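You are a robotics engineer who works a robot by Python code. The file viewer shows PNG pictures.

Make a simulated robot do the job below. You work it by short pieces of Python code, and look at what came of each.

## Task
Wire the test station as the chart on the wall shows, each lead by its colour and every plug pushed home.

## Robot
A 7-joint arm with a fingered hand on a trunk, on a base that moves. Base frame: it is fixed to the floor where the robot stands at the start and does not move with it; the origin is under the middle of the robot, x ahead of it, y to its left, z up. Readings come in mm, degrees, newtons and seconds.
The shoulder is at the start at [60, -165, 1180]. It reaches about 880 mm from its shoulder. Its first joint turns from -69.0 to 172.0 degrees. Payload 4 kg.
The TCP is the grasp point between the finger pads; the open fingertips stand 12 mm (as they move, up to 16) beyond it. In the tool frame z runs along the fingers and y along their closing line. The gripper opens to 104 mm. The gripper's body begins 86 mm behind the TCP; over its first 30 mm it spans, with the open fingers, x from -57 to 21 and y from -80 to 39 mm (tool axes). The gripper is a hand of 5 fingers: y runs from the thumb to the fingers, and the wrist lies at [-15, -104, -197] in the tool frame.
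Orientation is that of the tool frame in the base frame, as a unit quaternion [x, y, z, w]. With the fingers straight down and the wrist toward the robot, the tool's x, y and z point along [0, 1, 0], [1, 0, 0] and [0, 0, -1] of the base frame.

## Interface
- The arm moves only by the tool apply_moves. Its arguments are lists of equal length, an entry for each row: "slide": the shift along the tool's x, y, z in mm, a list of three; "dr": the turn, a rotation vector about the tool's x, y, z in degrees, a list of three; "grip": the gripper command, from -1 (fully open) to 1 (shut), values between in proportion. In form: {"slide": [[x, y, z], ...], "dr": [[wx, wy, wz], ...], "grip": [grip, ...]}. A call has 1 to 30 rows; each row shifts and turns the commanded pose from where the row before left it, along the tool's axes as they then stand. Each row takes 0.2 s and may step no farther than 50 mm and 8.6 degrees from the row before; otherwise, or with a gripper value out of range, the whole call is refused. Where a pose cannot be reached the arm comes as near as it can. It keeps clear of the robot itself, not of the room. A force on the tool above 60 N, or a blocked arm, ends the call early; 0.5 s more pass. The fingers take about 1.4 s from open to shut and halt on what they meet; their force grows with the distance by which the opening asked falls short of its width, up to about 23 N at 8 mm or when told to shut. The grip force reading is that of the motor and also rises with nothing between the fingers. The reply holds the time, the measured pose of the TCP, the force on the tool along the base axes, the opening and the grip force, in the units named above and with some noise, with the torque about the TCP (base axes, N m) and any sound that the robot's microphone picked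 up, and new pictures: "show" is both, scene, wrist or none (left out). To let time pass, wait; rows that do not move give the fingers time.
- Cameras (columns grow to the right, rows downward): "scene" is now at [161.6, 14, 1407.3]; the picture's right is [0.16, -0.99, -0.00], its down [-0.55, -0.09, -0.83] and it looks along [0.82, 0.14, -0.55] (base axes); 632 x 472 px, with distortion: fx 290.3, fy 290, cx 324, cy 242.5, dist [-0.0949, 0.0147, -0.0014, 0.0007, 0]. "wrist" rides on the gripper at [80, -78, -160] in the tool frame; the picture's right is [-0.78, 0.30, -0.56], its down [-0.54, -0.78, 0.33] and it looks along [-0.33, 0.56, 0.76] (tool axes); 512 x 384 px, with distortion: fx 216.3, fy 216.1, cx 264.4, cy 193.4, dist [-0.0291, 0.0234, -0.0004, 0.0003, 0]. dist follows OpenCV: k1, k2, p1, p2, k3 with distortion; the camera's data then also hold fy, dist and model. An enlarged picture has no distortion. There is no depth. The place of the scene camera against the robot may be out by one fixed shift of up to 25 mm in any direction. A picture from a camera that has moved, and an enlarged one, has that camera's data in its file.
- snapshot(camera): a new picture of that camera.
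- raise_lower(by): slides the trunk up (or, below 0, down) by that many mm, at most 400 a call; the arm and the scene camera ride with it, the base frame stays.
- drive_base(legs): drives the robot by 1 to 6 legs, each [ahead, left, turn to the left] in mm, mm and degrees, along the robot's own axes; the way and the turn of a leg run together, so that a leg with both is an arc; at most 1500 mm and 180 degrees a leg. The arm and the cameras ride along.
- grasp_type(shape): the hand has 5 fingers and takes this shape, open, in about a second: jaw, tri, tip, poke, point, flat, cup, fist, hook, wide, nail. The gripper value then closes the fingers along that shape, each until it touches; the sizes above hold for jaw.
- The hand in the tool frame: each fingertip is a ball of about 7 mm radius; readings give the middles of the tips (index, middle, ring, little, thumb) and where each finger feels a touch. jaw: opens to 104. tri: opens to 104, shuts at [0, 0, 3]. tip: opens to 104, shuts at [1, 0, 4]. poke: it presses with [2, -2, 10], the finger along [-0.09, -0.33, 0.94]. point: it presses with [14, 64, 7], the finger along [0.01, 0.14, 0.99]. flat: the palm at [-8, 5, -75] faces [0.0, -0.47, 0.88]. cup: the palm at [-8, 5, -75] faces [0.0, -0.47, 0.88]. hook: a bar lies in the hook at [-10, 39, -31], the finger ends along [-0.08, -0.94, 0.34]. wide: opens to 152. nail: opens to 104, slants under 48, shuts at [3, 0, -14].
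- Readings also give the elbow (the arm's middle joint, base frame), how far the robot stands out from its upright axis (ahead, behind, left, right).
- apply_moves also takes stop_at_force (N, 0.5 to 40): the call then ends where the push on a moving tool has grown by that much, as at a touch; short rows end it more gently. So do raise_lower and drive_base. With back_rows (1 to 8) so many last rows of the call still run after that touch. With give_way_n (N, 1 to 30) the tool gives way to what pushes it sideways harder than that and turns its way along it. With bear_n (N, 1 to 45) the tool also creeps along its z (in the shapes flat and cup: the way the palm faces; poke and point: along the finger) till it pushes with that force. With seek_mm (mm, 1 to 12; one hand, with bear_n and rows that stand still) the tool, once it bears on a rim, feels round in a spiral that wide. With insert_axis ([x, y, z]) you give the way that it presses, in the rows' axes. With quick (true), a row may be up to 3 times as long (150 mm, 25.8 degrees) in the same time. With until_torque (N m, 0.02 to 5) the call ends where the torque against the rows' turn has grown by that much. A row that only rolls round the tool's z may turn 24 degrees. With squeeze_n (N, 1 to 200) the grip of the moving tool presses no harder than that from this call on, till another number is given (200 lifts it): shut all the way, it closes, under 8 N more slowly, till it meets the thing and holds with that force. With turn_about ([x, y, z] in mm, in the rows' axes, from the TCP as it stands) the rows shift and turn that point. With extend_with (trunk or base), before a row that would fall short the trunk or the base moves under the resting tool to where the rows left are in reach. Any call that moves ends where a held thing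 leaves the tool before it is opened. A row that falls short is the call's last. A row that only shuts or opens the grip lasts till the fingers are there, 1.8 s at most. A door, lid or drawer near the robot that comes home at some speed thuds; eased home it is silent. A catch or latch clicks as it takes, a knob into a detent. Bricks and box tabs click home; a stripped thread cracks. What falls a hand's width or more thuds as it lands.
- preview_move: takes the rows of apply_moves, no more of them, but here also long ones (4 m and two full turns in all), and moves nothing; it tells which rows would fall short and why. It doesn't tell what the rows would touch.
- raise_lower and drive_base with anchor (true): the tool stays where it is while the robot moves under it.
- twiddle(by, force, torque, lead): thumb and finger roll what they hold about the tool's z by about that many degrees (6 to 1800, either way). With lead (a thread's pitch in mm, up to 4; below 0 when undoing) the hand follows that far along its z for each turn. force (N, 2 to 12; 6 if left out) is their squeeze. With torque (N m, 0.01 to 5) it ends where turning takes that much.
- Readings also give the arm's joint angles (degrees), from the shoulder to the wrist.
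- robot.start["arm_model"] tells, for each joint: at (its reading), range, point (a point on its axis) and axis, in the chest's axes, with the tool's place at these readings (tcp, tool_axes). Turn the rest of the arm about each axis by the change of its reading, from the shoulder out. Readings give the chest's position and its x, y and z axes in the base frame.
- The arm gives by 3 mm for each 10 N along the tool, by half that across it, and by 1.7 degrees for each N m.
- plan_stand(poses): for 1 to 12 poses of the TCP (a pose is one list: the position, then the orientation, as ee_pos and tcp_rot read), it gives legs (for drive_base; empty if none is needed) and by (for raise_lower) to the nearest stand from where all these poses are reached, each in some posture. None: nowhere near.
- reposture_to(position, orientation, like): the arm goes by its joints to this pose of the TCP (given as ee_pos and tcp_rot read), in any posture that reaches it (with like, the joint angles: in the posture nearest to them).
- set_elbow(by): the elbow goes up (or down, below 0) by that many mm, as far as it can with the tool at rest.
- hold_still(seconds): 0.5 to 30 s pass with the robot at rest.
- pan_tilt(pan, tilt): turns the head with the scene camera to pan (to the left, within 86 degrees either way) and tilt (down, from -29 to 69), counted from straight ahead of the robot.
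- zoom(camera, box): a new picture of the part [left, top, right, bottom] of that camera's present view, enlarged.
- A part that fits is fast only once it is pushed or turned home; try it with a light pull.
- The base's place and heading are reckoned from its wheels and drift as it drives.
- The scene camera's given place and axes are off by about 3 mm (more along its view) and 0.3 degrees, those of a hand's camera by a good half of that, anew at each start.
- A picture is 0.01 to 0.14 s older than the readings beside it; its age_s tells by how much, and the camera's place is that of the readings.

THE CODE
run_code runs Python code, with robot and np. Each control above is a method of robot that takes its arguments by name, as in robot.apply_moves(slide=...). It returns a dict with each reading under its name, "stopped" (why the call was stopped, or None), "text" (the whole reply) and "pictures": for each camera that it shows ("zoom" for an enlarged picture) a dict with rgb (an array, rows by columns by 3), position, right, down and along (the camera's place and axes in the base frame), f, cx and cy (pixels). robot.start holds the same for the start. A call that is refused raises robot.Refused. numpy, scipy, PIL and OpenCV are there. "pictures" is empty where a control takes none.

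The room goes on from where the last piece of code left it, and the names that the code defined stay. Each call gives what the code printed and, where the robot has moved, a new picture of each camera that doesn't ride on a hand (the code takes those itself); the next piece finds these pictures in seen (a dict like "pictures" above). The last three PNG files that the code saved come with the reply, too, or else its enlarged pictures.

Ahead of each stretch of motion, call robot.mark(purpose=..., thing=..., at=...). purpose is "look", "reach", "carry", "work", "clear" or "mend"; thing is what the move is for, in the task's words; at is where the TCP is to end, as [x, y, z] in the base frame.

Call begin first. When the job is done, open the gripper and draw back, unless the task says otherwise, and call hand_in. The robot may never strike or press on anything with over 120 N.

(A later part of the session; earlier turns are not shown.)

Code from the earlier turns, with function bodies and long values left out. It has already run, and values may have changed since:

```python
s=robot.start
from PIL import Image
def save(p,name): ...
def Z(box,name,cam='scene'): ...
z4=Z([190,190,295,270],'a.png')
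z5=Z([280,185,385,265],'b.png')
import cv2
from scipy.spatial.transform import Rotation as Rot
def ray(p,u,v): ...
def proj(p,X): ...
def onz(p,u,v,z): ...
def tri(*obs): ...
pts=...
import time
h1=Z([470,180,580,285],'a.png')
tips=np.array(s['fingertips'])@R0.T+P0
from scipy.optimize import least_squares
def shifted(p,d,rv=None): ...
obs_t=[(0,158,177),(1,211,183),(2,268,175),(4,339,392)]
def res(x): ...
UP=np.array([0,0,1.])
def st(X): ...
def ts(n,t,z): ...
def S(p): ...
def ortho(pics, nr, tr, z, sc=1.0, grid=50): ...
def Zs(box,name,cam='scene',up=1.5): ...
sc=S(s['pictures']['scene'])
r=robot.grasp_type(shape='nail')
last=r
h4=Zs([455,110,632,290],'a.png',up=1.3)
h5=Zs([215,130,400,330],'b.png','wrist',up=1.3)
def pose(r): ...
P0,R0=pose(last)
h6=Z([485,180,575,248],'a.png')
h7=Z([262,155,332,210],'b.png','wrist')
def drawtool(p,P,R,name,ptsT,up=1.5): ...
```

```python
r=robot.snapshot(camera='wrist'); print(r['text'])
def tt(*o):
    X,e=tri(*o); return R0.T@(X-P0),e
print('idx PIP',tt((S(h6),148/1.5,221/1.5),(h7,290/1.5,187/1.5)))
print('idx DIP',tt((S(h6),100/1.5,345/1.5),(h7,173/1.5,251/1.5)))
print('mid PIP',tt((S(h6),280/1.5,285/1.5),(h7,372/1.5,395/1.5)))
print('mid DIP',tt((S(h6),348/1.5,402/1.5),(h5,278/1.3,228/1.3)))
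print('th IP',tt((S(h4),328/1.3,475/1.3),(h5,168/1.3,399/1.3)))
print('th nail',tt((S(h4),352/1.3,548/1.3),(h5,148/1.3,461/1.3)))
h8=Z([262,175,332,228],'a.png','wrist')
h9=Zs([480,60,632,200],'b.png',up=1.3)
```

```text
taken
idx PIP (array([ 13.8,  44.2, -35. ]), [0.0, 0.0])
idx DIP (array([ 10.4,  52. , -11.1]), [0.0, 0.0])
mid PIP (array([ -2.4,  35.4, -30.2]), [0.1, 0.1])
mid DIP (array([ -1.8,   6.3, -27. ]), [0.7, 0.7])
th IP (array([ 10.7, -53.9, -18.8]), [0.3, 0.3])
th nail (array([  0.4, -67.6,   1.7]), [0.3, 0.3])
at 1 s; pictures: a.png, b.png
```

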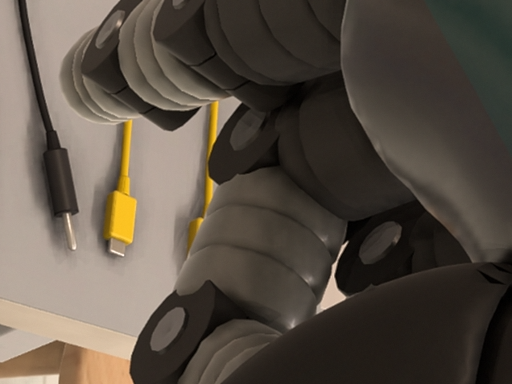

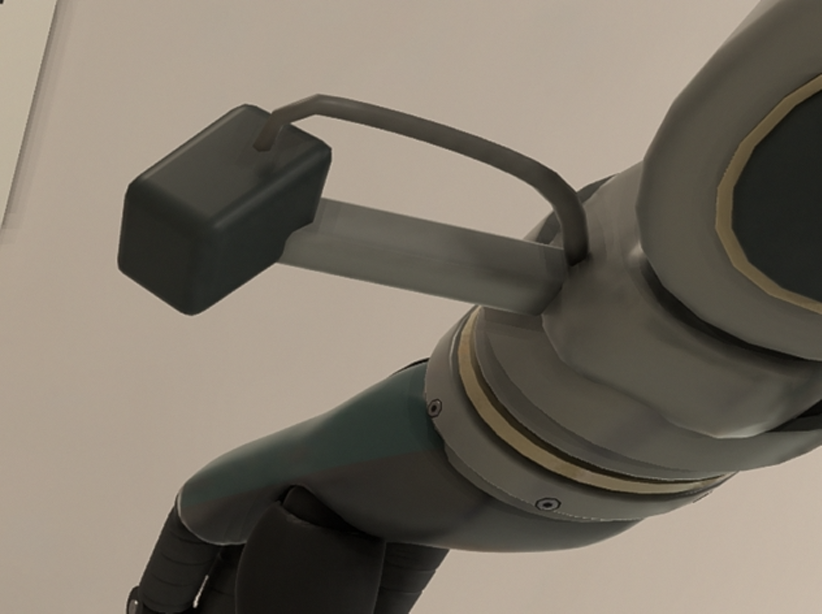

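```python
AM=s['arm_model']; Q0=np.array(AM['at']); QR=np.array(AM['range']); JP=np.array(AM['point']); JA=np.array(AM['axis']); JA/=np.linalg.norm(JA,axis=1)[:,None]
T0p=np.array(AM['tcp']); T0R=Rot.from_matrix(np.array(AM['tool_axes']).T).as_matrix()
def rodr(a,t):
    K=np.array([[0,-a[2],a[1]],[a[2],0,-a[0]],[-a[1],a[0],0]]); return np.eye(3)+np.sin(t)*K+(1-np.cos(t))*K@K
def fk(q):
    R=np.eye(3); p=np.zeros(3); ps=[]; ax=[]
    for i in range(7):
        ps.append(R@JP[i]+p); ax.append(R@JA[i])
        Ri=rodr(JA[i],np.radians(q[i]-Q0[i])); p=R@(JP[i]-Ri@JP[i])+p; R=R@Ri
    return R@T0p+p, R@T0R, np.array(ps), np.array(ax)
QM=QR.mean(1); QH=(QR[:,1]-QR[:,0])/2
def ik(P,R,q0,it=60,null=0.3,lim=2.0):
    q=np.array(q0,float)
    for k in range(it):
        p,Rr,ps,ax=fk(q); e=np.r_[(P-p)/300,Rot.from_matrix(R@Rr.T).as_rotvec()]
        J=np.vstack([np.cross(ax,p-ps).T/300,ax.T])
        x=(q-QM)/QH; g=-np.sign(x)*np.abs(x)**5*null*(k<it-8)
        free=np.ones(7)
        for _ in range(3):
            Jf=J*free; Ji=Jf.T@np.linalg.inv(Jf@Jf.T+2e-3*np.eye(6))
            dq=Ji@e+(np.eye(7)-Ji@Jf)@(g*free)
            m=np.abs(dq).max(); 
            if m>0.3: dq*=0.3/m
            qn=q+np.degrees(dq); bad=((qn<QR[:,0]+lim)&(dq<0)|(qn>QR[:,1]-lim)&(dq>0))&(free>0)
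            if not bad.any(): break
            free[bad]=0
        q=np.clip(qn,QR[:,0]+lim,QR[:,1]-lim)
    p,Rr,ps,ax=fk(q)
    return q,np.linalg.norm(P-p),np.degrees(np.linalg.norm(Rot.from_matrix(R@Rr.T).as_rotvec()))
# station-frame tool orientations. a: tip direction (horizontal unit), sg=+1: tip toward tool +x
def Rpick(yaw,th,sg):
    a=np.array([np.cos(np.radians(yaw)),np.sin(np.radians(yaw)),0]); t=np.radians(th)
    z=np.sin(t)*a-np.cos(t)*UP; x=sg*(np.cos(t)*a+np.sin(t)*UP); return np.stack([x,np.cross(z,x),z],1)
def Rins(yaw,th,sg):
    h=np.array([np.cos(np.radians(yaw)),np.sin(np.radians(yaw)),0]); t=np.radians(th)
    z=np.cos(t)*h-np.sin(t)*UP; x=sg*(-np.cos(t)*UP-np.sin(t)*h); return np.stack([x,np.cross(z,x),z],1)
rng=np.random.default_rng(0)
SEEDS=[Q0]+[QM+QH*rng.uniform(-.8,.8,7) for _ in range(11)]
def chestT(n,t,hd,z): return np.array([n,t,z]), rodr(UP,np.radians(hd))
def solve(Pst,Rst,stand,seeds=SEEDS):
    c,Rc=chestT(*stand); out=[]
    for sd in seeds:
        q,e,er=ik(Rc.T@(np.array(Pst)-c),Rc.T@Rst,sd,it=45)
        if e<2 and er<1:
            ps=fk(q)[2]@Rc.T+c
            out.append((np.min(QH-np.abs(q-QM)),q,ps[3]))
    out.sort(key=lambda a:-a[0]); return out
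t0=time.time()
stand=(280,-50,0,1300)
for nm,P,R in [('ins+ C',(905,64,915),Rins(0,35,1)),('ins- C',(905,64,915),Rins(0,45,-1)),('ins+ ph3',(967,0,1035),Rins(0,35,1)),('ins- ph3',(967,0,1035),Rins(0,45,-1))]+[(f'pick {y} {sg}',(700,-100,855),Rpick(y,35,sg)) for sg in (1,-1) for y in (0,45,90,135,180,225,270,315)]:
    o=solve(P,R,stand); print(nm,len(o),*( (round(o[0][0]),o[0][1].round(0),o[0][2].round(0)) if o else ()))
print(time.time()-t0)
```

```text
ins+ C 5 31 [ 28.   8. -43.  84.  26. -36. -68.] [ 509. -247. 1009.]
ins- C 3 4 [  73.  -19. -120.   47. -134.   93.    7.] [ 637.  -87. 1197.]
ins+ ph3 8 51 [ 62.  28. -73.  86.  45. -31. -43.] [ 613. -355. 1162.]
ins- ph3 6 17 [  88.   -6. -115.   60. -128.   94.   -0.] [ 673. -156. 1283.]
pick 0 1 8 14 [-10.  -9. -32. 105. -61. -90. 125.] [ 296. -149.  968.]
pick 45 1 4 25 [-12.  19. -34. 119. -28. -65. 101.] [ 286. -312.  979.]
pick 90 1 7 13 [  -4.   38.  -30.  115. -151.   40. -129.] [ 338. -416. 1028.]
pick 135 1 5 50 [ 21.  42. -44.  94.  89. -54. -16.] [ 447. -430. 1063.]
pick 180 1 2 46 [ 64.  32. -99.  68. -50.  69. 119.] [ 605. -374. 1167.]
pick 225 1 1 19 [  67.   12. -104.   50.  -61.   96.   92.] [ 645. -262. 1163.]
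pick 270 1 2 11 [  70.    1. -115.   57.  -75.  104.   70.] [ 655. -201. 1179.]
pick 315 1 4 12 [  75.   -1. -125.   80.  -96.  103.   55.] [ 662. -193. 1201.]
pick 0 -1 7 27 [  56.   54. -105.  117.    4.  -24.    9.] [ 514. -474. 1176.]
pick 45 -1 6 45 [  62.   51. -102.   99.  -56.   35.   47.] [ 536. -465. 1189.]
pick 90 -1 2 36 [ 62.  36. -95.  77. -58.  79.  17.] [ 592. -394. 1167.]
pick 135 -1 3 16 [  71.   17. -110.   61.  -64.   99.  -14.] [ 649. -291. 1188.]
pick 180 -1 1 11 [  75.    5. -120.   64.  -82.  104.  -40.] [ 664. -223. 1205.]
pick 225 -1 5 14 [  79.    2. -126.   83. -106.  101.  -57.] [ 669. -206. 1222.]
pick 270 -1 7 20 [ -2.  -3. -37. 105. -50. -88.  18.] [ 342. -185.  961.]
pick 315 -1 2 25 [  3.  28. -49. 119. -17. -66.   4.] [ 367. -361.  996.]
10.422942876815796
at 1 s; pictures: none, as the robot has not moved
```

```python
SOCK={'A':(905,190.4,892),'C':(905,64,892),'D':(905,.6,892),'E':(905,-62.6,892),'F':(905,-126,892),'H':(905,-252.4,892),
'P1':(967.5,168,1012),'P2':(967.5,84,1012),'P3':(967.5,-1,1012),'P4':(967.5,-85,1012),'P5':(967.5,-169.6,1012),'P6':(967.5,-254,1012),'P6r':(967,-283.7,1012),
'M':(930,-366.6,923),'S-':(937,-456,917),'S+':(937,-508,917),'T+':(937,-597.7,887),'T-':(935,-647.5,887)}
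PL={'pink':(825,178,0),'red':(725,132,90),'org':(655,113,160),'orgA':(640,68,160),'blue':(674,-9,150),'purC':(635,-164,245),'purA':(680,-187,240),'grC':(770,-338,272),'wh':(680,-275,100),'bk':(640,-557,195),'ye':(633,-587,177),'yeA':(633,-635,177)}
TH=25
targets=[(k,np.array(SOCK[k])+[0,0,20],Rins(0,TH,1)) for k in ('A','H','P1','P6','S-','T-')]+[(k,np.array([v[0],v[1],855.]),Rpick(v[2],TH,1)) for k,v in PL.items() if k!='pink']
sd=[np.array([45,25,-65,85,60,-50,-30.]),np.array([70,5,-110,57,110,-95,-90.]),np.array([10,30,-35,100,20,-50,40.])]
t0=time.time()
for stand in [(300,-130,0,1300),(300,-130,0,1400),(300,-200,0,1300),(300,-200,0,1380),(320,-250,15,1330),(250,-200,0,1300),(320,-200,0,1230)]:
    o={k:solve(P,R,stand,sd) for k,P,R in targets}
    print(stand,{k:(round(v[0][0]) if v else None) for k,v in o.items()})
print(time.time()-t0)
```

```text
(300, -130, 0, 1300) {'A': 10, 'H': 50, 'P1': 15, 'P6': 49, 'S-': 69, 'T-': None, 'red': 23, 'org': 31, 'orgA': 39, 'blue': 47, 'purC': 23, 'purA': 21, 'grC': 13, 'wh': 26, 'bk': 20, 'ye': 21, 'yeA': 14}
(300, -130, 0, 1400) {'A': None, 'H': 65, 'P1': 10, 'P6': 61, 'S-': 50, 'T-': None, 'red': 18, 'org': 25, 'orgA': 33, 'blue': 45, 'purC': 25, 'purA': 23, 'grC': 17, 'wh': 43, 'bk': 20, 'ye': 6, 'yeA': None}
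(300, -200, 0, 1300) {'A': None, 'H': 49, 'P1': None, 'P6': 48, 'S-': 62, 'T-': 37, 'red': 12, 'org': 19, 'orgA': 27, 'blue': 41, 'purC': 23, 'purA': 21, 'grC': 12, 'wh': 23, 'bk': 25, 'ye': 30, 'yeA': 24}
(300, -200, 0, 1380) {'A': None, 'H': 58, 'P1': None, 'P6': 57, 'S-': 66, 'T-': None, 'red': 9, 'org': 14, 'orgA': 23, 'blue': 37, 'purC': 23, 'purA': 22, 'grC': 14, 'wh': 37, 'bk': 27, 'ye': 29, 'yeA': 23}
(320, -250, 15, 1330) {'A': None, 'H': 43, 'P1': 11, 'P6': 38, 'S-': 52, 'T-': 56, 'red': 14, 'org': 26, 'orgA': 34, 'blue': 48, 'purC': 28, 'purA': 27, 'grC': 17, 'wh': 21, 'bk': 41, 'ye': 41, 'yeA': 34}
(250, -200, 0, 1300) {'A': None, 'H': 60, 'P1': None, 'P6': 60, 'S-': 62, 'T-': None, 'red': 11, 'org': 15, 'orgA': 25, 'blue': 38, 'purC': 19, 'purA': 16, 'grC': 8, 'wh': 31, 'bk': 20, 'ye': 24, 'yeA': 18}
(320, -200, 0, 1230) {'A': None, 'H': 36, 'P1': 5, 'P6': 38, 'S-': 50, 'T-': 57, 'red': 13, 'org': 22, 'orgA': 30, 'blue': 41, 'purC': 23, 'purA': 21, 'grC': 11, 'wh': 11, 'bk': 24, 'ye': 30, 'yeA': 25}
9.208119869232178
at 1 s; pictures: none, as the robot has not moved
```

```python
targets=[(k,np.array(SOCK[k])+[0,0,20],Rins(0,TH,1)) for k in ('A','C','P1','P2','H','T-')]+[(k,np.array([v[0],v[1],855.]),Rpick(v[2],TH,1)) for k,v in PL.items() if k in('red','org','purC','grC','wh','bk','yeA')]+[('pink',np.array([825,178,855.]),Rpick(0,45,-1)),('M-',np.array([930,-366,945.]),Rins(-45,45,-1))]
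sd.append(np.array([56,54,-105,110,4,-24,9.]))
for stand in [(320,-170,0,1300),(320,-170,12,1300),(320,-120,0,1280),(330,-200,20,1300),(330,-140,8,1300),(330,-100,0,1300)]:
    o={k:solve(P,R,stand,sd) for k,P,R in targets}
    print(stand,{k:(round(v[0][0]) if v else None) for k,v in o.items()})
```

```text
(320, -170, 0, 1300) {'A': 3, 'C': 27, 'P1': 9, 'P2': 24, 'H': 45, 'T-': 32, 'red': 17, 'org': 25, 'purC': 25, 'grC': 14, 'wh': 22, 'bk': 26, 'yeA': 23, 'pink': 8, 'M-': 11}
(320, -170, 12, 1300) {'A': 18, 'C': 39, 'P1': 25, 'P2': 39, 'H': 40, 'T-': 38, 'red': 26, 'org': 38, 'purC': 28, 'grC': 16, 'wh': 18, 'bk': 34, 'yeA': 28, 'pink': 21, 'M-': 11}
(320, -120, 0, 1280) {'A': 14, 'C': 36, 'P1': 19, 'P2': 33, 'H': 44, 'T-': None, 'red': 25, 'org': 34, 'purC': 24, 'grC': 13, 'wh': 21, 'bk': 21, 'yeA': 15, 'pink': 18, 'M-': 13}
(330, -200, 20, 1300) {'A': 22, 'C': 43, 'P1': 30, 'P2': 44, 'H': 35, 'T-': 52, 'red': 28, 'org': 42, 'purC': 32, 'grC': 18, 'wh': 15, 'bk': 29, 'yeA': 7, 'pink': 25, 'M-': 9}
(330, -140, 8, 1300) {'A': 19, 'C': 40, 'P1': 25, 'P2': 39, 'H': 40, 'T-': 25, 'red': 28, 'org': 39, 'purC': 28, 'grC': 16, 'wh': 20, 'bk': 30, 'yeA': 24, 'pink': 22, 'M-': 12}
(330, -100, 0, 1300) {'A': 18, 'C': 38, 'P1': 22, 'P2': 36, 'H': 46, 'T-': None, 'red': 28, 'org': 37, 'purC': 25, 'grC': 15, 'wh': 24, 'bk': 21, 'yeA': 12, 'pink': 21, 'M-': 14}
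at 1 s; pictures: none, as the robot has not moved
```

```python
stand=(320,-170,12,1300); c,Rc=chestT(*stand)
o=solve(np.array([633,-635,980.]),Rpick(177,TH,1),stand,sd)
for m,q,e in o: print(round(m),q.round(0),e.round(0))
qg=o[0][1]
for a in np.linspace(0,1,11):
    p,R,ps,ax=fk(Q0+(qg-Q0)*a); print(round(a,1),(Rc@p+c).round(0),(Rc@ps[5]+c).round(0),(Rc@ps[3]+c).round(0))
print(ts(320,-170,0))
```

```text
25 [  37.   97.  -75.   74.  139.  -89. -104.] [ 470. -651. 1323.]
24 [  55.   97.  -90.   74.  136.  -91. -103.] [ 463. -652. 1314.]
24 [  32.   97.  -71.   74.  140.  -89. -105.] [ 472. -650. 1326.]
24 [  61.   97.  -94.   74.  135.  -91. -102.] [ 461. -653. 1311.]
0.0 [ 831. -235. 1326.] [ 731. -271. 1523.] [ 689. -510. 1313.]
0.1 [ 794. -177. 1294.] [ 778. -296. 1483.] [ 673. -532. 1293.]
0.2 [ 773. -140. 1324.] [ 817. -328. 1436.] [ 653. -553. 1278.]
0.3 [ 817. -145. 1383.] [ 845. -367. 1386.] [ 630. -573. 1267.]
0.4 [ 923. -210. 1409.] [ 862. -412. 1333.] [ 606. -591. 1260.]
0.5 [1034. -333. 1352.] [ 866. -462. 1282.] [ 581. -608. 1259.]
0.6 [1078. -480. 1221.] [ 858. -517. 1236.] [ 556. -621. 1263.]
0.7 [1019. -605. 1070.] [ 838. -574. 1198.] [ 531. -633. 1272.]
0.8 [ 883. -668.  962.] [ 807. -632. 1169.] [ 508. -642. 1285.]
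0.9 [ 736. -668.  934.] [ 769. -690. 1154.] [ 488. -648. 1302.]
1.0 [ 633. -635.  980.] [ 724. -744. 1152.] [ 470. -651. 1323.]
[355.8 -68.6   0. ]
at 1 s; pictures: none, as the robot has not moved
```

```python
Pr=Rc.T@(np.array([633,-625,1000.])-c); Rr=Rc.T@Rpick(177,TH,1)
q,e,er=ik(Pr,Rr,[45,97,-82,74,137,-90,-103]); print(q,e,er)
Pb=Pr+np.array([2.4,-3.7,1300]); print(Pb)
robot.mark(purpose='reach',thing='yellow lead, charger plug',at=ts(633,-625,1000).tolist())
r=robot.raise_lower(by=119); print(r['text'])
try:
    r=robot.reposture_to(position=Pb.tolist(),orientation=Rot.from_matrix(Rr).as_quat().tolist(),like=q.tolist()); print(r['text']); last=r
except robot.Refused as ex: print('refused',ex)
```

```text
[ 51.6  99.3 -83.8  77.8 136.4 -91.4 -99.6] 1.8852829216231156e-13 1.0889372654978412e-14
[ 214.  -513.8 1000. ]
clock: 2.8
ee_pos: [492.0, -176.3, 1321.2]
tcp_rot: [0.707, 0.707, 0.0, -0.001]
ft_force: [0.2, 0.6, 0.4]
ft_torque: [-0.02, 0.02, 0.02]
gripper_width: 103.9
finger_force: 0.0
shape: nail
fingertips: [[1.6, 58.0, 2.4], [-8.5, -3.9, -47.9], [-24.9, -7.0, -54.7], [-36.7, -7.8, -62.1], [-0.1, -60.7, 1.6]]
joint angles: [90.0, 49.2, -46.0, 113.8, -106.8, 111.5, -127.8]
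elbow: [294.5, -412.1, 1312.2]
trunk travel left (down, up): [-794.0, 116.0]
robot x, y, heading: [1.6, -0.5, 0.0]
stands out: [560.0, 240.0, 240.0, 497.0]
chest position: [2.9, -3.0, 1296.7]
chest axes: [[1.0, 0.0, -0.0024], [0.0, 1.0, 0.003], [0.0024, -0.003, 1.0]]
head pan, tilt: [9.4, 33.4]
clock: 10.4
ee_pos: [214.6, -514.5, 999.9]
tcp_rot: [0.13, 0.968, 0.026, -0.214]
ft_force: [0.2, -0.5, -0.3]
ft_torque: [0.03, -0.03, -0.01]
gripper_width: 103.9
finger_force: 0.0
shape: nail
fingertips: [[1.6, 58.0, 2.4], [-8.5, -3.9, -47.9], [-24.9, -7.0, -54.7], [-36.7, -7.8, -62.1], [-0.1, -60.7, 1.6]]
joint angles: [47.3, 100.4, -80.0, 79.7, 136.9, -90.0, -99.1]
elbow: [31.2, -500.4, 1331.4]
trunk travel left (down, up): [-794.0, 116.0]
robot x, y, heading: [1.6, -0.5, 0.0]
stands out: [338.0, 240.0, 240.0, 701.0]
chest position: [1.1, -7.1, 1300.1]
chest axes: [[1.0, 0.0, -0.0006], [0.0, 1.0, 0.0046], [0.0006, -0.0046, 1.0]]
head pan, tilt: [9.4, 33.4]
at 10 s; pictures: scene
```

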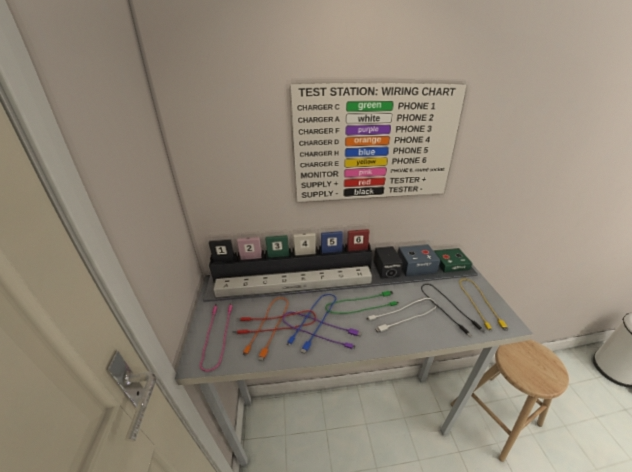

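```python
ch=np.array([354.2,-68.1,0]); v=rodr(UP,np.radians(-14.5))@ch/0.9894; print(v)
r=robot.drive_base(legs=[[float(v[0]),float(v[1]),29.0]]); print(r['text']); last=r
r=robot.pan_tilt(pan=-20,tilt=58); print(r['text']); last=r
sc=r['pictures']['scene']; print({k:v for k,v in sc.items() if k!='rgb'})
```

```text
[ 329.4 -156.3    0. ]
clock: 13.3
ee_pos: [787.5, -420.1, 999.7]
tcp_rot: [-0.112, 0.97, -0.027, -0.215]
ft_force: [0.1, 0.3, 0.5]
ft_torque: [0.0, 0.0, -0.03]
gripper_width: 103.9
finger_force: 0.2
shape: nail
fingertips: [[1.6, 58.0, 2.4], [-8.5, -3.9, -47.9], [-24.9, -7.0, -54.7], [-36.7, -7.8, -62.1], [-0.1, -60.7, 1.6]]
joint angles: [47.3, 100.4, -80.0, 79.7, 136.9, -90.1, -99.1]
elbow: [620.9, -494.6, 1334.6]
trunk travel left (down, up): [-795.0, 115.0]
robot x, y, heading: [353.8, -72.6, 28.4]
stands out: [338.0, 240.0, 240.0, 701.0]
chest position: [359.1, -75.6, 1300.4]
chest axes: [[0.8796, 0.4758, -0.0009], [-0.4758, 0.8796, 0.0047], [0.0031, -0.0037, 1.0]]
head pan, tilt: [9.4, 33.4]
clock: 14.7
ee_pos: [787.4, -420.3, 999.9]
tcp_rot: [-0.113, 0.97, -0.026, -0.214]
ft_force: [-0.3, 0.6, 0.4]
ft_torque: [0.02, 0.01, 0.05]
gripper_width: 103.9
finger_force: 0.1
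shape: nail
fingertips: [[1.6, 58.0, 2.4], [-8.5, -3.9, -47.9], [-24.9, -7.0, -54.7], [-36.7, -7.8, -62.1], [-0.1, -60.7, 1.6]]
joint angles: [47.3, 100.4, -80.0, 79.7, 136.9, -90.0, -99.1]
elbow: [620.9, -494.6, 1334.6]
trunk travel left (down, up): [-795.0, 115.0]
robot x, y, heading: [354.0, -72.6, 28.4]
stands out: [337.0, 240.0, 240.0, 701.0]
chest position: [359.1, -75.7, 1300.4]
chest axes: [[0.8796, 0.4757, -0.0007], [-0.4757, 0.8796, 0.0046], [0.0028, -0.0038, 1.0]]
head pan, tilt: [-20.1, 58.0]
{'position': array([ 484.7,  -40.2, 1486. ]), 'right': array([ 0.1, -1. , -0. ]), 'down': array([-0.8, -0.1, -0.5]), 'along': array([ 0.5,  0.1, -0.8]), 'f': 290.3, 'cx': 324.0, 'cy': 242.5, 'fy': 290.0, 'dist': array([-0.1,  0. , -0. ,  0. ,  0. ]), 'model': 'radial', 'age_s': 0.082}
at 15 s; pictures: scene
```

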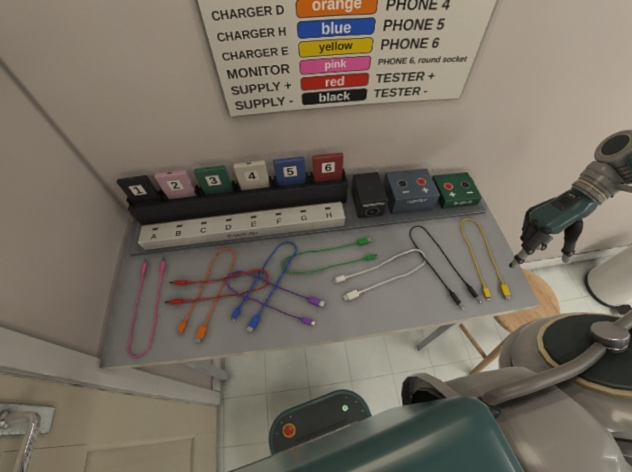

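```python
w=robot.snapshot(camera='wrist')['pictures']['wrist']; save(w,'a.png')
DS=rodr(UP,np.radians(28.4))@np.array([-7.27,2.48,-7.93]); RS=np.zeros(3)
SZ={'scene':(632,472),'wrist':(512,384)}
def cur(cam): return robot.snapshot(camera=cam)['pictures'][cam]
def C(p,cam): return S(p) if cam=='scene' else W(p)
def W(p): return p
def zat(cam,X,mag=6,full=None):
    full=full or cur(cam); u,v=proj(C(full,cam),X)[0]; Wd,H=SZ[cam]; w=Wd/mag/2; h=H/mag/2
    u=np.clip(u,w,Wd-w); v=np.clip(v,h,H-h)
    return robot.zoom(camera=cam,box=[float(u-w),float(v-h),float(u+w),float(v+h)])['pictures']['zoom']
zb=zat('scene',ts(640,-600,851)); save(zb,'b.png')
zc=zat('wrist',ts(640,-600,851),4); save(zc,'c.png')
```

```text
at 15 s; pictures: a.png, b.png, c.png
```

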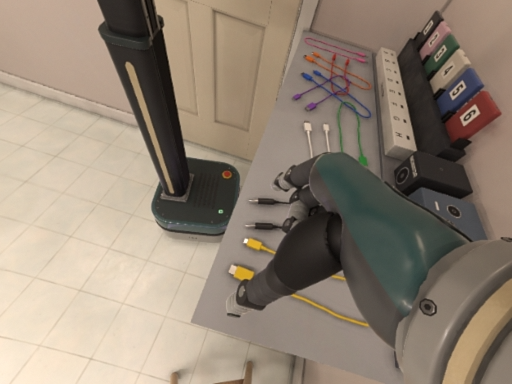

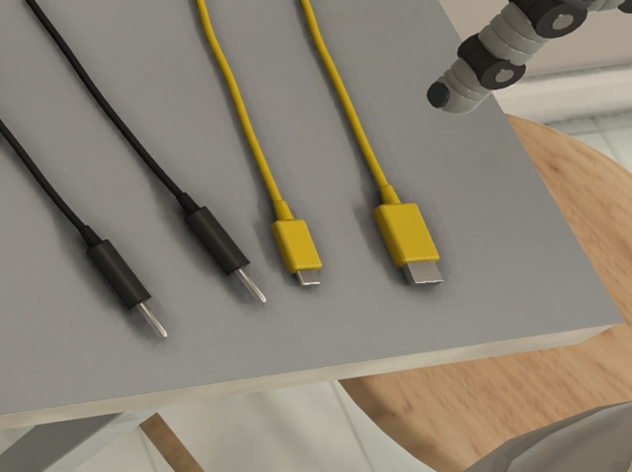

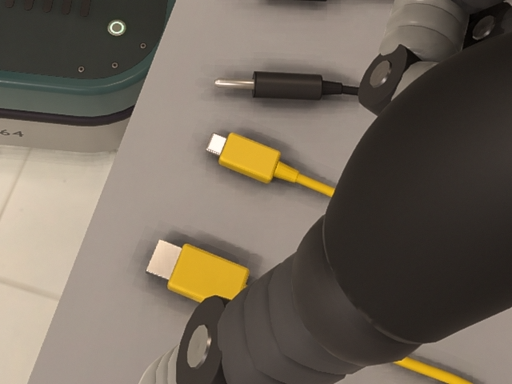

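```python
full=cur('scene')
ta=zat('scene',ts(935,120,950),5,full); tb=zat('scene',ts(935,-130,950),5,full); tc=zat('scene',ts(935,-510,905),5,full); td=zat('scene',ts(935,-290,950),5,full)
def over(p,name,Xs,up=1.5,col=(255,255,0)):
    im=cv2.resize(np.asarray(p['rgb']).astype(np.uint8),None,fx=up,fy=up,interpolation=cv2.INTER_CUBIC)
    for X in Xs:
        u,v=(proj(p,X)[0]+.5)*up-.5
        if abs(u)<5000 and abs(v)<5000: cv2.drawMarker(im,(int(round(u)),int(round(v))),col,cv2.MARKER_CROSS,7,1)
    if name: Image.fromarray(im).save(name)
    return im
SX={k:ts(*v) for k,v in SOCK.items()}
over(S(ta),'a.png',SX.values()); over(S(tb),'b.png',SX.values()); _=over(S(tc),'c.png',SX.values())
```

```text
at 15 s; pictures: a.png, b.png, c.png
```

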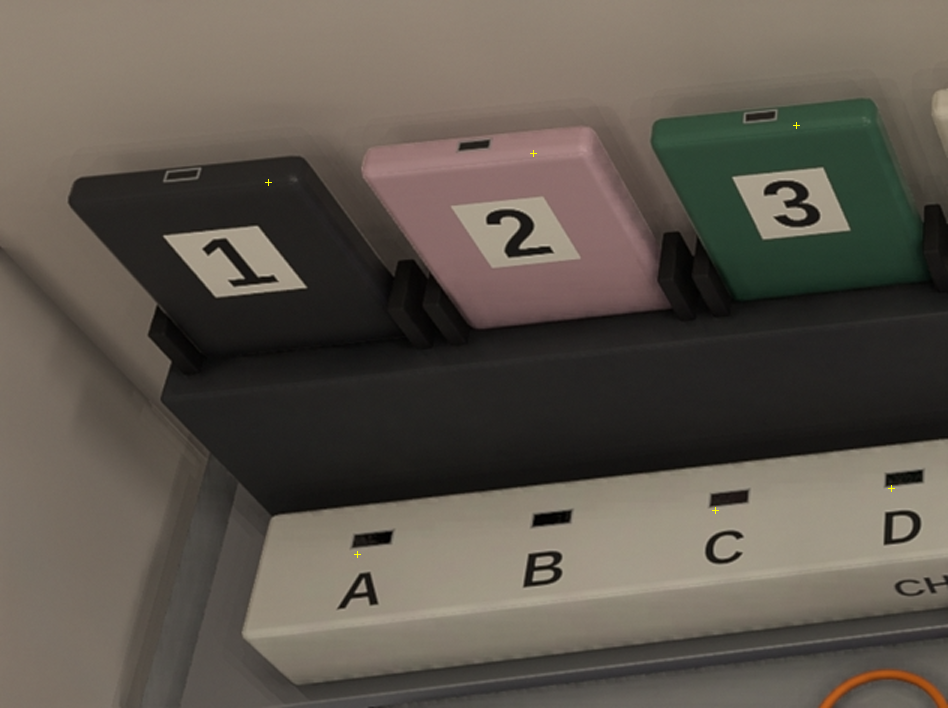

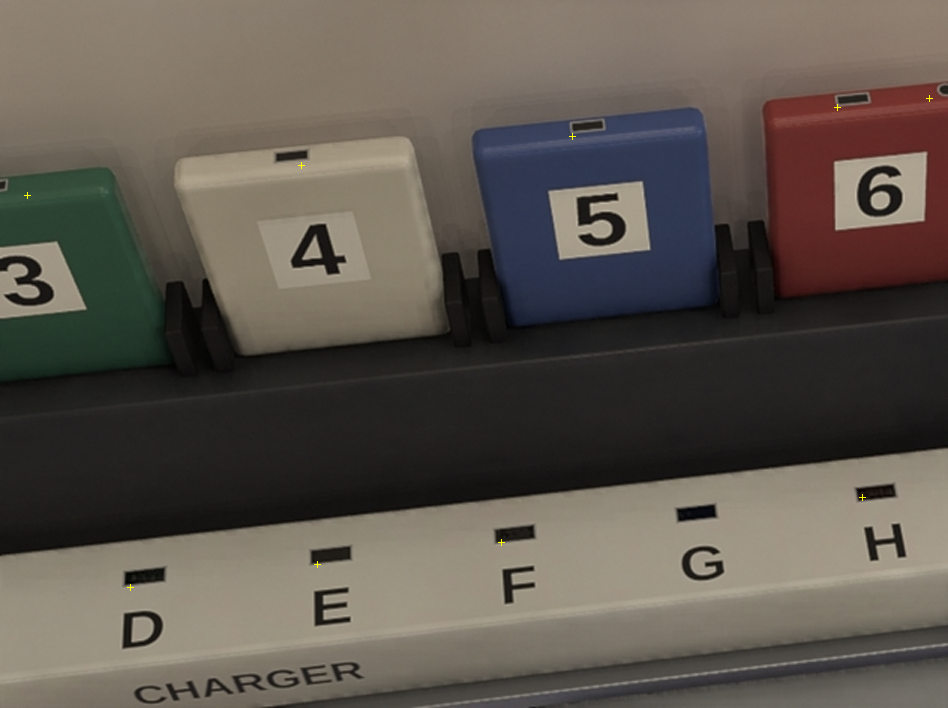

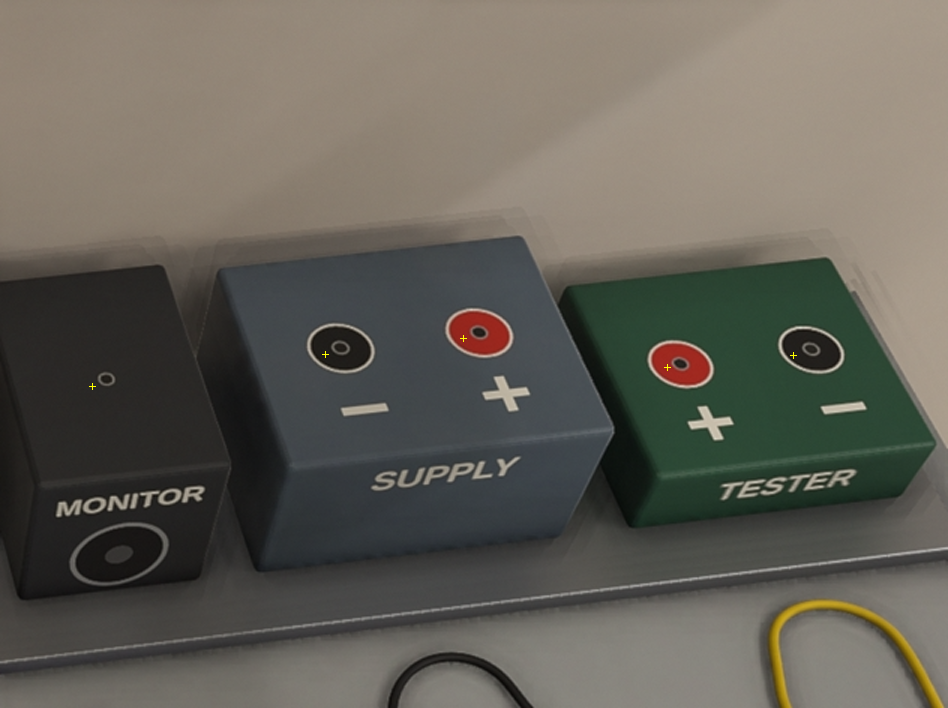

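```python
fw=cur('wrist')
wa=zat('wrist',ts(905,-60,892),4,fw); wb=zat('wrist',ts(935,-420,920),4,fw); wc=zat('wrist',ts(967,-130,1012),4,fw)
over(wa,'a.png',SX.values()); over(wb,'b.png',SX.values()); _=over(wc,'c.png',SX.values())
```

```text
at 15 s; pictures: a.png, b.png, c.png
```

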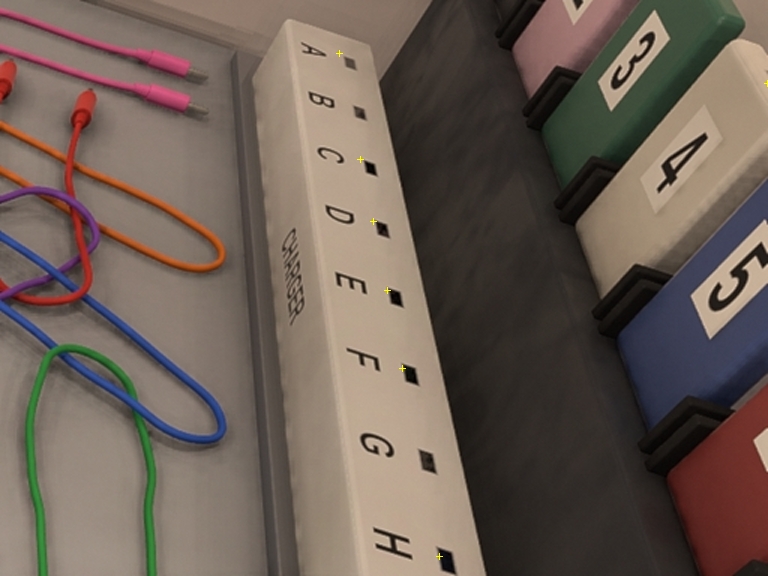

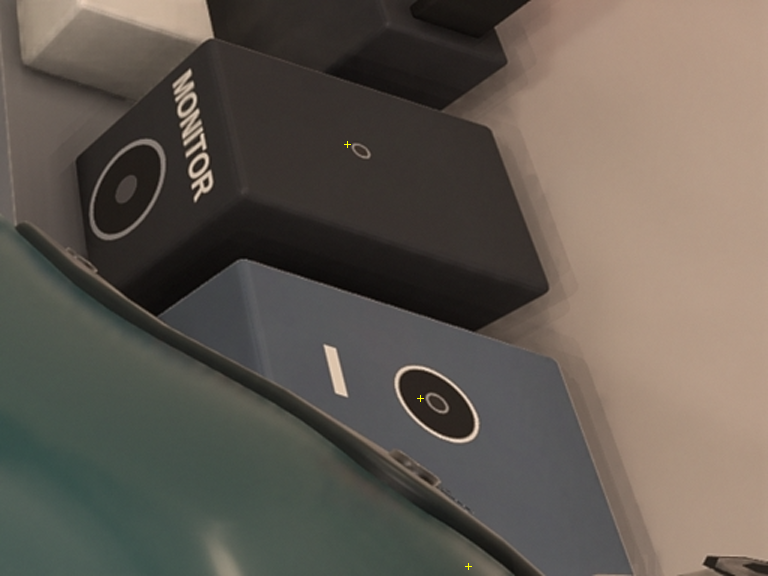

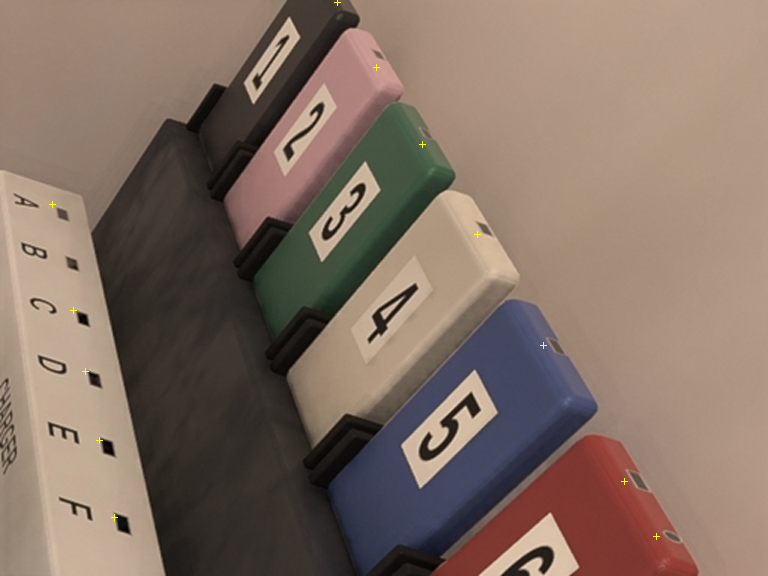

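```python
def d15(u,v,up=1.5): return (u+.5)/up-.5,(v+.5)/up-.5
def meta(p): return {k:(np.array(v,float) if k in('position','right','down','along','dist') else v) for k,v in p.items() if k!='rgb'}
OBS=[]  # name, cam, epoch, picture, u, v, sigma
def add(name,cam,ep,p,u,v,sg=0.7): OBS.append((name,cam,ep,meta(p),u,v,sg))
ren={'mon':'M','sup-':'S-','sup+':'S+','tes+':'T+','tes-':'T-','ph5':'P5','ph6':'P6','ph6r':'P6r'}
for k,o in pts.items():
    if k[:3] in('blu','pur'): continue
    add(ren.get(k,k),'scene',0,*o[0]); add(ren.get(k,k),'wrist',0,*o[1])
for k,u,v in [('P1',139,100),('P2',322,89),('P3',501,78),('A',187,359),('B',310,350),('C',430.5,341),('D',550,331.5)]: add(k,'scene',0,z4,u,v)
add('P4','scene',0,z5,143.5,94)
for p,cam,L in [(ta,'scene',[('P1',182,175),('P2',474,146),('P3',760,117),('A',373,539),('B',552,519),('C',729,498),('D',904,478)]),
 (tb,'scene',[('P4',291.5,156),('P5',587.5,126),('P6',853,99.5),('D',144.5,576.5),('E',331,555),('F',515,534),('G',696.5,513),('H',875.5,492.5)]),
 (tc,'scene',[('M',106.5,379.5),('S-',341,348),('S+',479,332.5),('T+',680.5,364),('T-',811,349.5)]),
 (wa,'wrist',[('A',350,63.5),('B',360,113),('C',370.5,168),('D',382,229),('E',395.5,297.5),('F',410.5,374.5),('G',427.5,461),('H',447,560.5)]),
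 (wb,'wrist',[('M',361,151),('S-',437.5,403.5)]),
 (wc,'wrist',[('P2',378,54),('P3',426,134),('P4',485,229),('P5',556,346),('P6',638,480),('P6r',673,537)])]:
    for k,u,v in L: add(k,cam,1,p,*d15(u,v))
for k,a,b in [('bkt',(264,301),(217,83)),('yct',(310,283),(210.5,142.5)),('yat',(428,281),(153,256))]:
    add(k,'scene',1,zb,*a,1.5); add(k,'wrist',1,zc,*b,1.5)
HEAD={0:0.0,1:28.4}
CAL=np.zeros(18); CAL[:3]=[-7,2.5,-8]
def corr(p,cam,ep=1,x=None):
    x=CAL if x is None else x
    q=dict(p); B=np.stack([p['right'],p['down'],p['along']],1); pos=np.array(p['position'],float)
    if cam=='scene': pos=pos+rodr(UP,np.radians(HEAD[ep]))@x[:3]+B@x[3:6]; rv=x[6:9]
    else: pos=pos+B@x[9:12]; rv=x[12:15]
    B=B@Rot.from_rotvec(np.radians(rv)).as_matrix()
    if ep==0:
        M=rodr(UP,np.radians(x[17])); pos=M@pos+[x[15],x[16],0]; B=M@B
    q['position']=pos; q['right'],q['down'],q['along']=B.T
    return q
def pj(q,X):
    Y=X-q['position']; z=Y@q['along']; return np.array([Y@q['right']/z*q['f']+q['cx'],Y@q['down']/z*q['f']+q['cy']])
PRI=np.array([15,15,15,2,2,3,.2,.2,.2,1.1,1.1,1.7,.12,.12,.12,15,15,1.5])
TOBS=[('scene',0,meta(h1),tips[i],u,v,4) for i,u,v in obs_t]
def BA():
    global CAL,PT
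    names=sorted({o[0] for o in OBS if sum(p[0]==o[0] for p in OBS)>1}); idx={k:i for i,k in enumerate(names)}
    X0=[tri(*[(corr(o[3],o[1],o[2]),o[4],o[5]) for o in OBS if o[0]==k])[0] for k in names]
    ob=[o for o in OBS if o[0] in idx]
    def res(x):
        c=x[:18]; X=x[18:].reshape(-1,3); out=[c/PRI]; cache={}
        for k,cam,ep,p,u,v,sg in ob:
            key=(cam,ep,p['cx'],p['cy'],p['position'][0])
            if key not in cache: cache[key]=corr(p,cam,ep,c)
            out.append((pj(cache[key],X[idx[k]])-[u,v])/sg)
        for cam,ep,p,Xk,u,v,sg in TOBS:
            if ep==0: Xk=rodr(UP,np.radians(c[17]))@Xk+[c[15],c[16],0]
            out.append((pj(corr(p,cam,ep,c),Xk)-[u,v])/sg)
        return np.concatenate(out)
    f=least_squares(res,np.r_[CAL,np.ravel(X0)],loss='soft_l1',f_scale=2)
    CAL=f.x[:18]; PT={k:f.x[18:].reshape(-1,3)[i] for k,i in idx.items()}
    sdv=np.sqrt(np.diag(np.linalg.inv(f.jac.T@f.jac)))
    print('cal',np.round(CAL,2).tolist()); print('sd',np.round(sdv[:18],2).tolist()); print('rms',np.sqrt(np.mean(f.fun[18:]**2)),'max',np.abs(f.fun[18:]).max(), 'pt sd',sdv[18:21])
    return f
f=BA()
def S(p): return corr(p,'scene')
def W(p): return corr(p,'wrist')
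d=PT['A']-PT['H']; ang=np.arctan2(-d[0],d[1]); print(np.degrees(ang))
NV=np.array([np.cos(ang),np.sin(ang),0]); TV=np.array([-np.sin(ang),np.cos(ang),0])
for k in PT: print(k,st(PT[k]))
```

```text
cal [-5.88, -0.81, -12.35, -0.37, -0.34, 0.35, 0.23, 0.17, 0.07, -1.18, 0.12, -0.09, 0.18, 0.23, -0.11, 7.95, -1.9, -0.37]
sd [1.65, 1.79, 2.25, 1.78, 1.66, 2.02, 0.1, 0.1, 0.07, 0.91, 0.9, 0.98, 0.09, 0.07, 0.09, 1.31, 1.78, 0.08]
rms 0.2641095805513184 max 0.8615492317672339 pt sd [1.4 2.4 1.3]
16.277705193360518
A [905.8 186.5 898.7]
B [905.6 124.2 899. ]
C [905.8  62.2 899. ]
D [905.6  -0.2 899.4]
E [905.7 -62.4 899.4]
F [ 905.7 -124.8  899.6]
G [ 905.6 -187.   900. ]
H [ 905.8 -249.   900. ]
M [ 932.5 -361.5  930.8]
P1 [ 966.8  197.  1018.2]
P2 [ 966.   105.7 1018.8]
P3 [ 966.4   14.8 1018.8]
P4 [ 966.6  -76.  1019. ]
P5 [ 966.4 -166.8 1019.2]
P6 [ 966.4 -249.7 1019.6]
P6r [ 966.8 -279.4 1019.5]
S+ [ 939.3 -500.6  926.2]
S- [ 939.6 -449.4  926. ]
T+ [ 939.3 -587.4  897. ]
T- [ 939.  -638.4  897.3]
bkt [ 620.3 -556.8  861.6]
yat [ 618.7 -627.4  861.4]
yct [ 625.4 -580.4  859.3]
at 15 s; pictures: none, as the robot has not moved
```

```python
o1=ortho([S(zb)],(605,685),(-650,-490),862,5,10); o2=ortho([W(zc)],(605,685),(-650,-490),862,5,10)
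Image.fromarray(np.vstack([o1,o2])).save('a.png')
zp=zat('scene',ts(790,170,858),6); zq=zat('scene',ts(660,30,858),6)
o1=ortho([S(zp)],(700,860),(90,250),862,4,10); Image.fromarray(o1).save('b.png')
zc6=zat('wrist',ts(640,-605,858),6); Image.fromarray(over(zc6,None,[],2)).save('c.png')
```

```text
at 15 s; pictures: a.png, b.png, c.png
```

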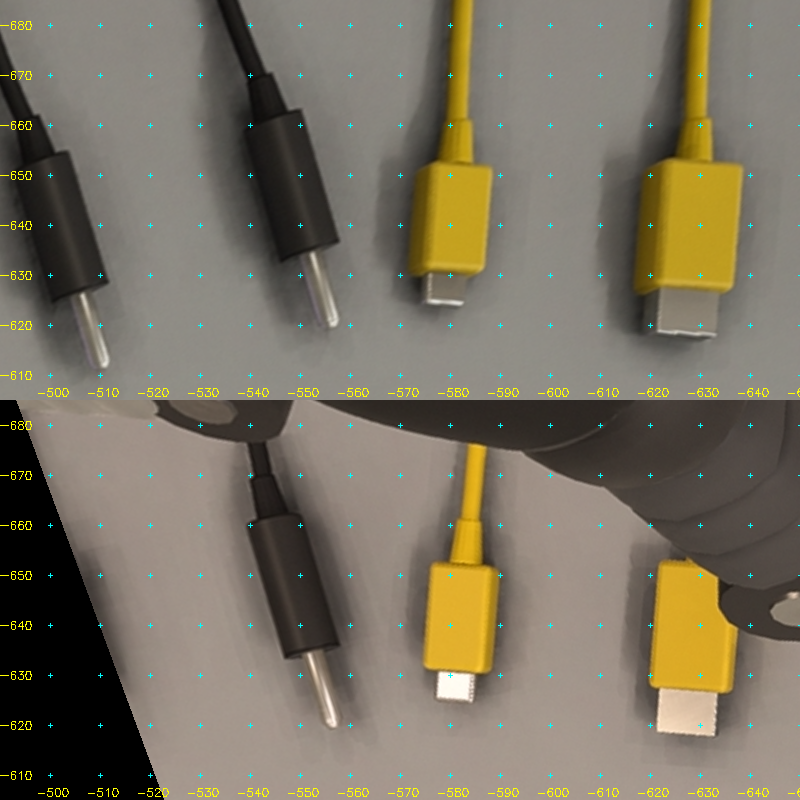

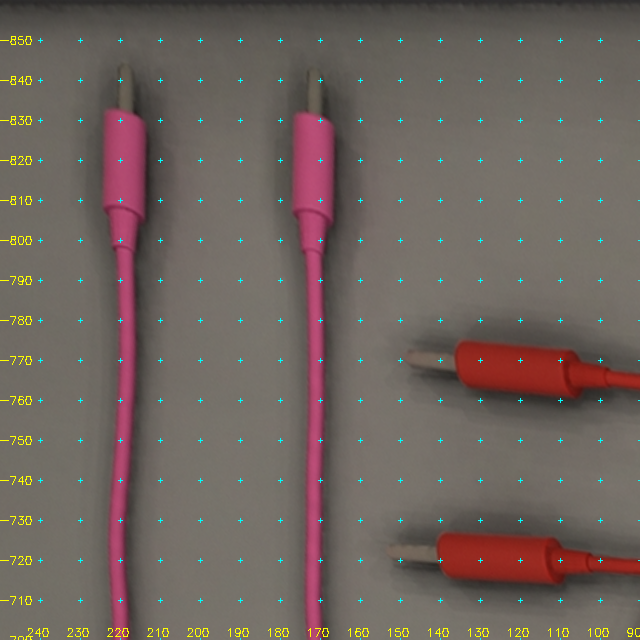

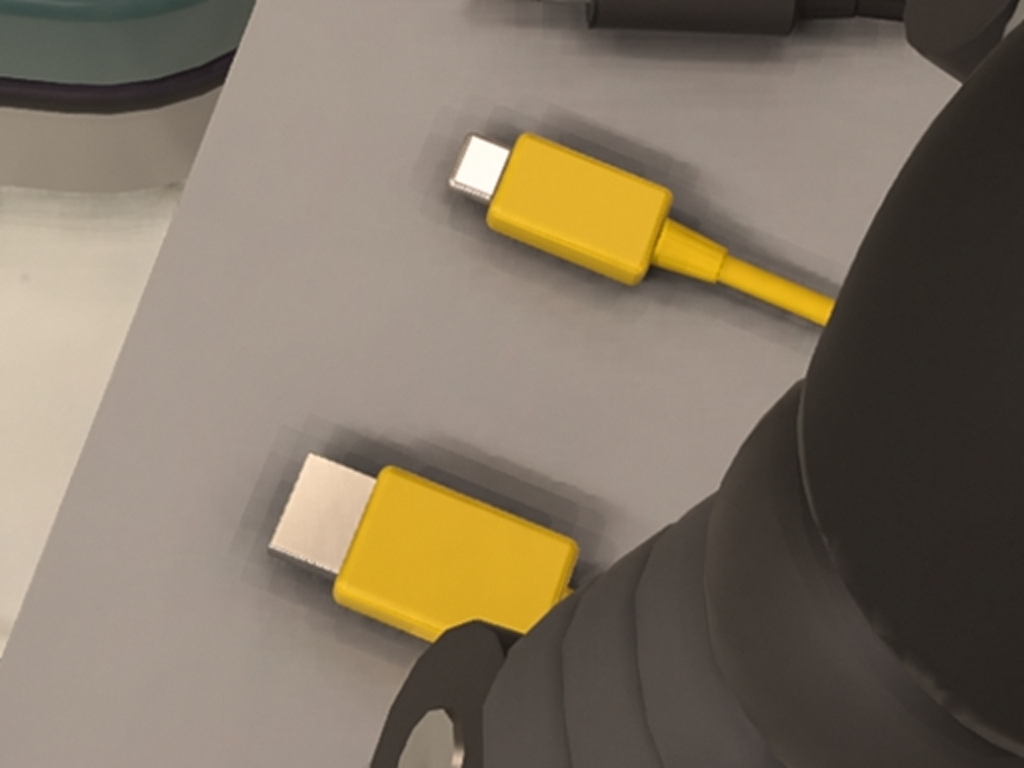

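```python
from scipy.spatial.transform import Slerp
from scipy.interpolate import PchipInterpolator
BS=np.stack([NV,TV,UP],1)   # station -> base
def g_of(w): return float(np.clip(1-2*w/104,-1,1))
GR=-1.0
def rows_for(way,step=40,rstep=7.5,start=None,ease=True,minrows=1):
    """way: list of (P_base,R_base); smooth path from the measured pose"""
    P,R=start or pose(last)
    Ps=[P]+[np.array(w[0],float) for w in way]; Rs=[R]+[w[1] for w in way]
    seg=[max(np.linalg.norm(Ps[i+1]-Ps[i])/step,np.degrees(Rot.from_matrix(Rs[i].T@Rs[i+1]).magnitude())/rstep,1e-3) for i in range(len(way))]
    k=np.r_[0,np.cumsum(seg)]; sl=Slerp(k,Rot.from_matrix(Rs))
    if len(way)>1: pf=PchipInterpolator(k,np.array(Ps))
    else: pf=lambda u: Ps[0]+np.outer(u/k[-1],Ps[1]-Ps[0])
    n=max(int(np.ceil(k[-1]-1e-6)),minrows)
    while True:
        wgt=np.ones(n)
        if ease and n>=4: wgt[0]=.55; wgt[-1]=.45; wgt[-2]=.8
        u=np.clip(np.r_[0,np.cumsum(wgt)]/wgt.sum()*k[-1],0,k[-1]); PP=pf(u); RR=sl(u).as_matrix()
        S_=np.array([RR[i].T@(PP[i+1]-PP[i]) for i in range(n)]); D_=np.array([np.degrees(Rot.from_matrix(RR[i].T@RR[i+1]).as_rotvec()) for i in range(n)])
        if np.linalg.norm(S_,axis=1).max()<=min(49.5,step*1.25) and np.linalg.norm(D_,axis=1).max()<=min(8.5,rstep*1.2): break
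        n+=1
    return S_,D_,PP,RR
def brief(r):
    P,R=pose(r); print('t',r['clock'],'tcp',st(P),'F',BS.T@np.array(r['ft_force']),'w',r['gripper_width'],'ff',r['finger_force'],'q',np.round(r['joint angles']).astype(int).tolist(),'stopped',r['stopped'])
    known=('clock','ee_pos','tcp_rot','ft_force','ft_torque','gripper_width','finger_force','shape','fingertips','joint angles','elbow','trunk travel','robot x','stands out','chest','head pan')
    for l in r['text'].split('\n'):
        if not l.startswith(known): print('   |',l)
def run(S_,D_,G_,**kw):
    global last,GR
    for i in range(0,len(S_),30):
        r=robot.apply_moves(slide=np.array(S_[i:i+30]).tolist(),dr=np.array(D_[i:i+30]).tolist(),grip=[float(g) for g in G_[i:i+30]],**kw)
        last=r; GR=float(G_[min(i+29,len(G_)-1)]); brief(r)
        if r['stopped']: break
    return r
def go(way,grip=None,gspan=(0,.7),step=40,rstep=7.5,minrows=1,**kw):
    S_,D_,PP,RR=rows_for(way,step,rstep,minrows=minrows); n=len(S_)
    G_=np.full(n,GR) if grip is None else GR+(grip-GR)*np.clip(((np.arange(n)+1)/n-gspan[0])/(gspan[1]-gspan[0]),0,1)
    r=run(S_,D_,G_,**kw); P,R=pose(r)
    print('   rows',n,'err',BS.T@(P-way[-1][0]),np.degrees(Rot.from_matrix(R@way[-1][1].T).as_rotvec()))
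    return r
def pv(way,step=40,rstep=7.5):
    S_,D_,PP,RR=rows_for(way,step,rstep)
    if len(S_)>30: S_,D_,PP,RR=rows_for(way,step,rstep); idx=np.round(np.linspace(0,len(S_),31)).astype(int); PP=PP[idx]; RR=RR[idx]; S_=np.array([RR[i].T@(PP[i+1]-PP[i]) for i in range(30)]); D_=np.array([np.degrees(Rot.from_matrix(RR[i].T@RR[i+1]).as_rotvec()) for i in range(30)])
    r=robot.preview_move(slide=S_.tolist(),dr=D_.tolist(),grip=[GR]*len(S_)); print(len(S_),'rows:',r['text'])
ZT=855.0
Rp=BS@Rpick(177,25,1); Pp=ts(641,-629.3,ZT+7)-Rp@np.array([2,0,-7.])
way=[(Pp+UP*35,Rp)]
pv(way)
robot.mark(purpose='reach',thing='yellow lead, charger plug',at=Pp.tolist())
r=go(way,grip=g_of(28),gspan=(0,.9),step=18); print(r['fingertips'])
P,R=pose(r); pin=P+R@np.array([2,0,-7.])
a=zat('wrist',pin-UP*15,3.5); b=zat('scene',pin-UP*10,6); save(a,'a.png'); save(b,'b.png')
```

```text
3 rows: every row is in reach
fingertips at the last pose, as now bent (base frame): [[776.0, -369.0, 888.0], [819.0, -422.0, 929.0], [837.0, -421.0, 929.0], [850.0, -419.0, 931.0], [804.0, -484.0, 888.0]]
t 16.5 tcp [ 640.  -630.8  890.5] F [-0.2  0.7 -0.8] w 31.7 ff 9.8 q [40, 88, -87, 67, 141, -82, -110] stopped None
   | joints allow a turn about the tool's z of: [80.0, -80.0]
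   rows 7 err [ 0.1 -1.5  0.7] [-0.3 -0.  -0.2]
[[1.7, 22.0, -14.1], [-9.0, -4.2, -48.0], [-25.3, -7.8, -55.7], [-37.5, -7.6, -62.8], [2.2, -24.6, -15.4]]
at 16 s; pictures: scene, a.png, b.png
```

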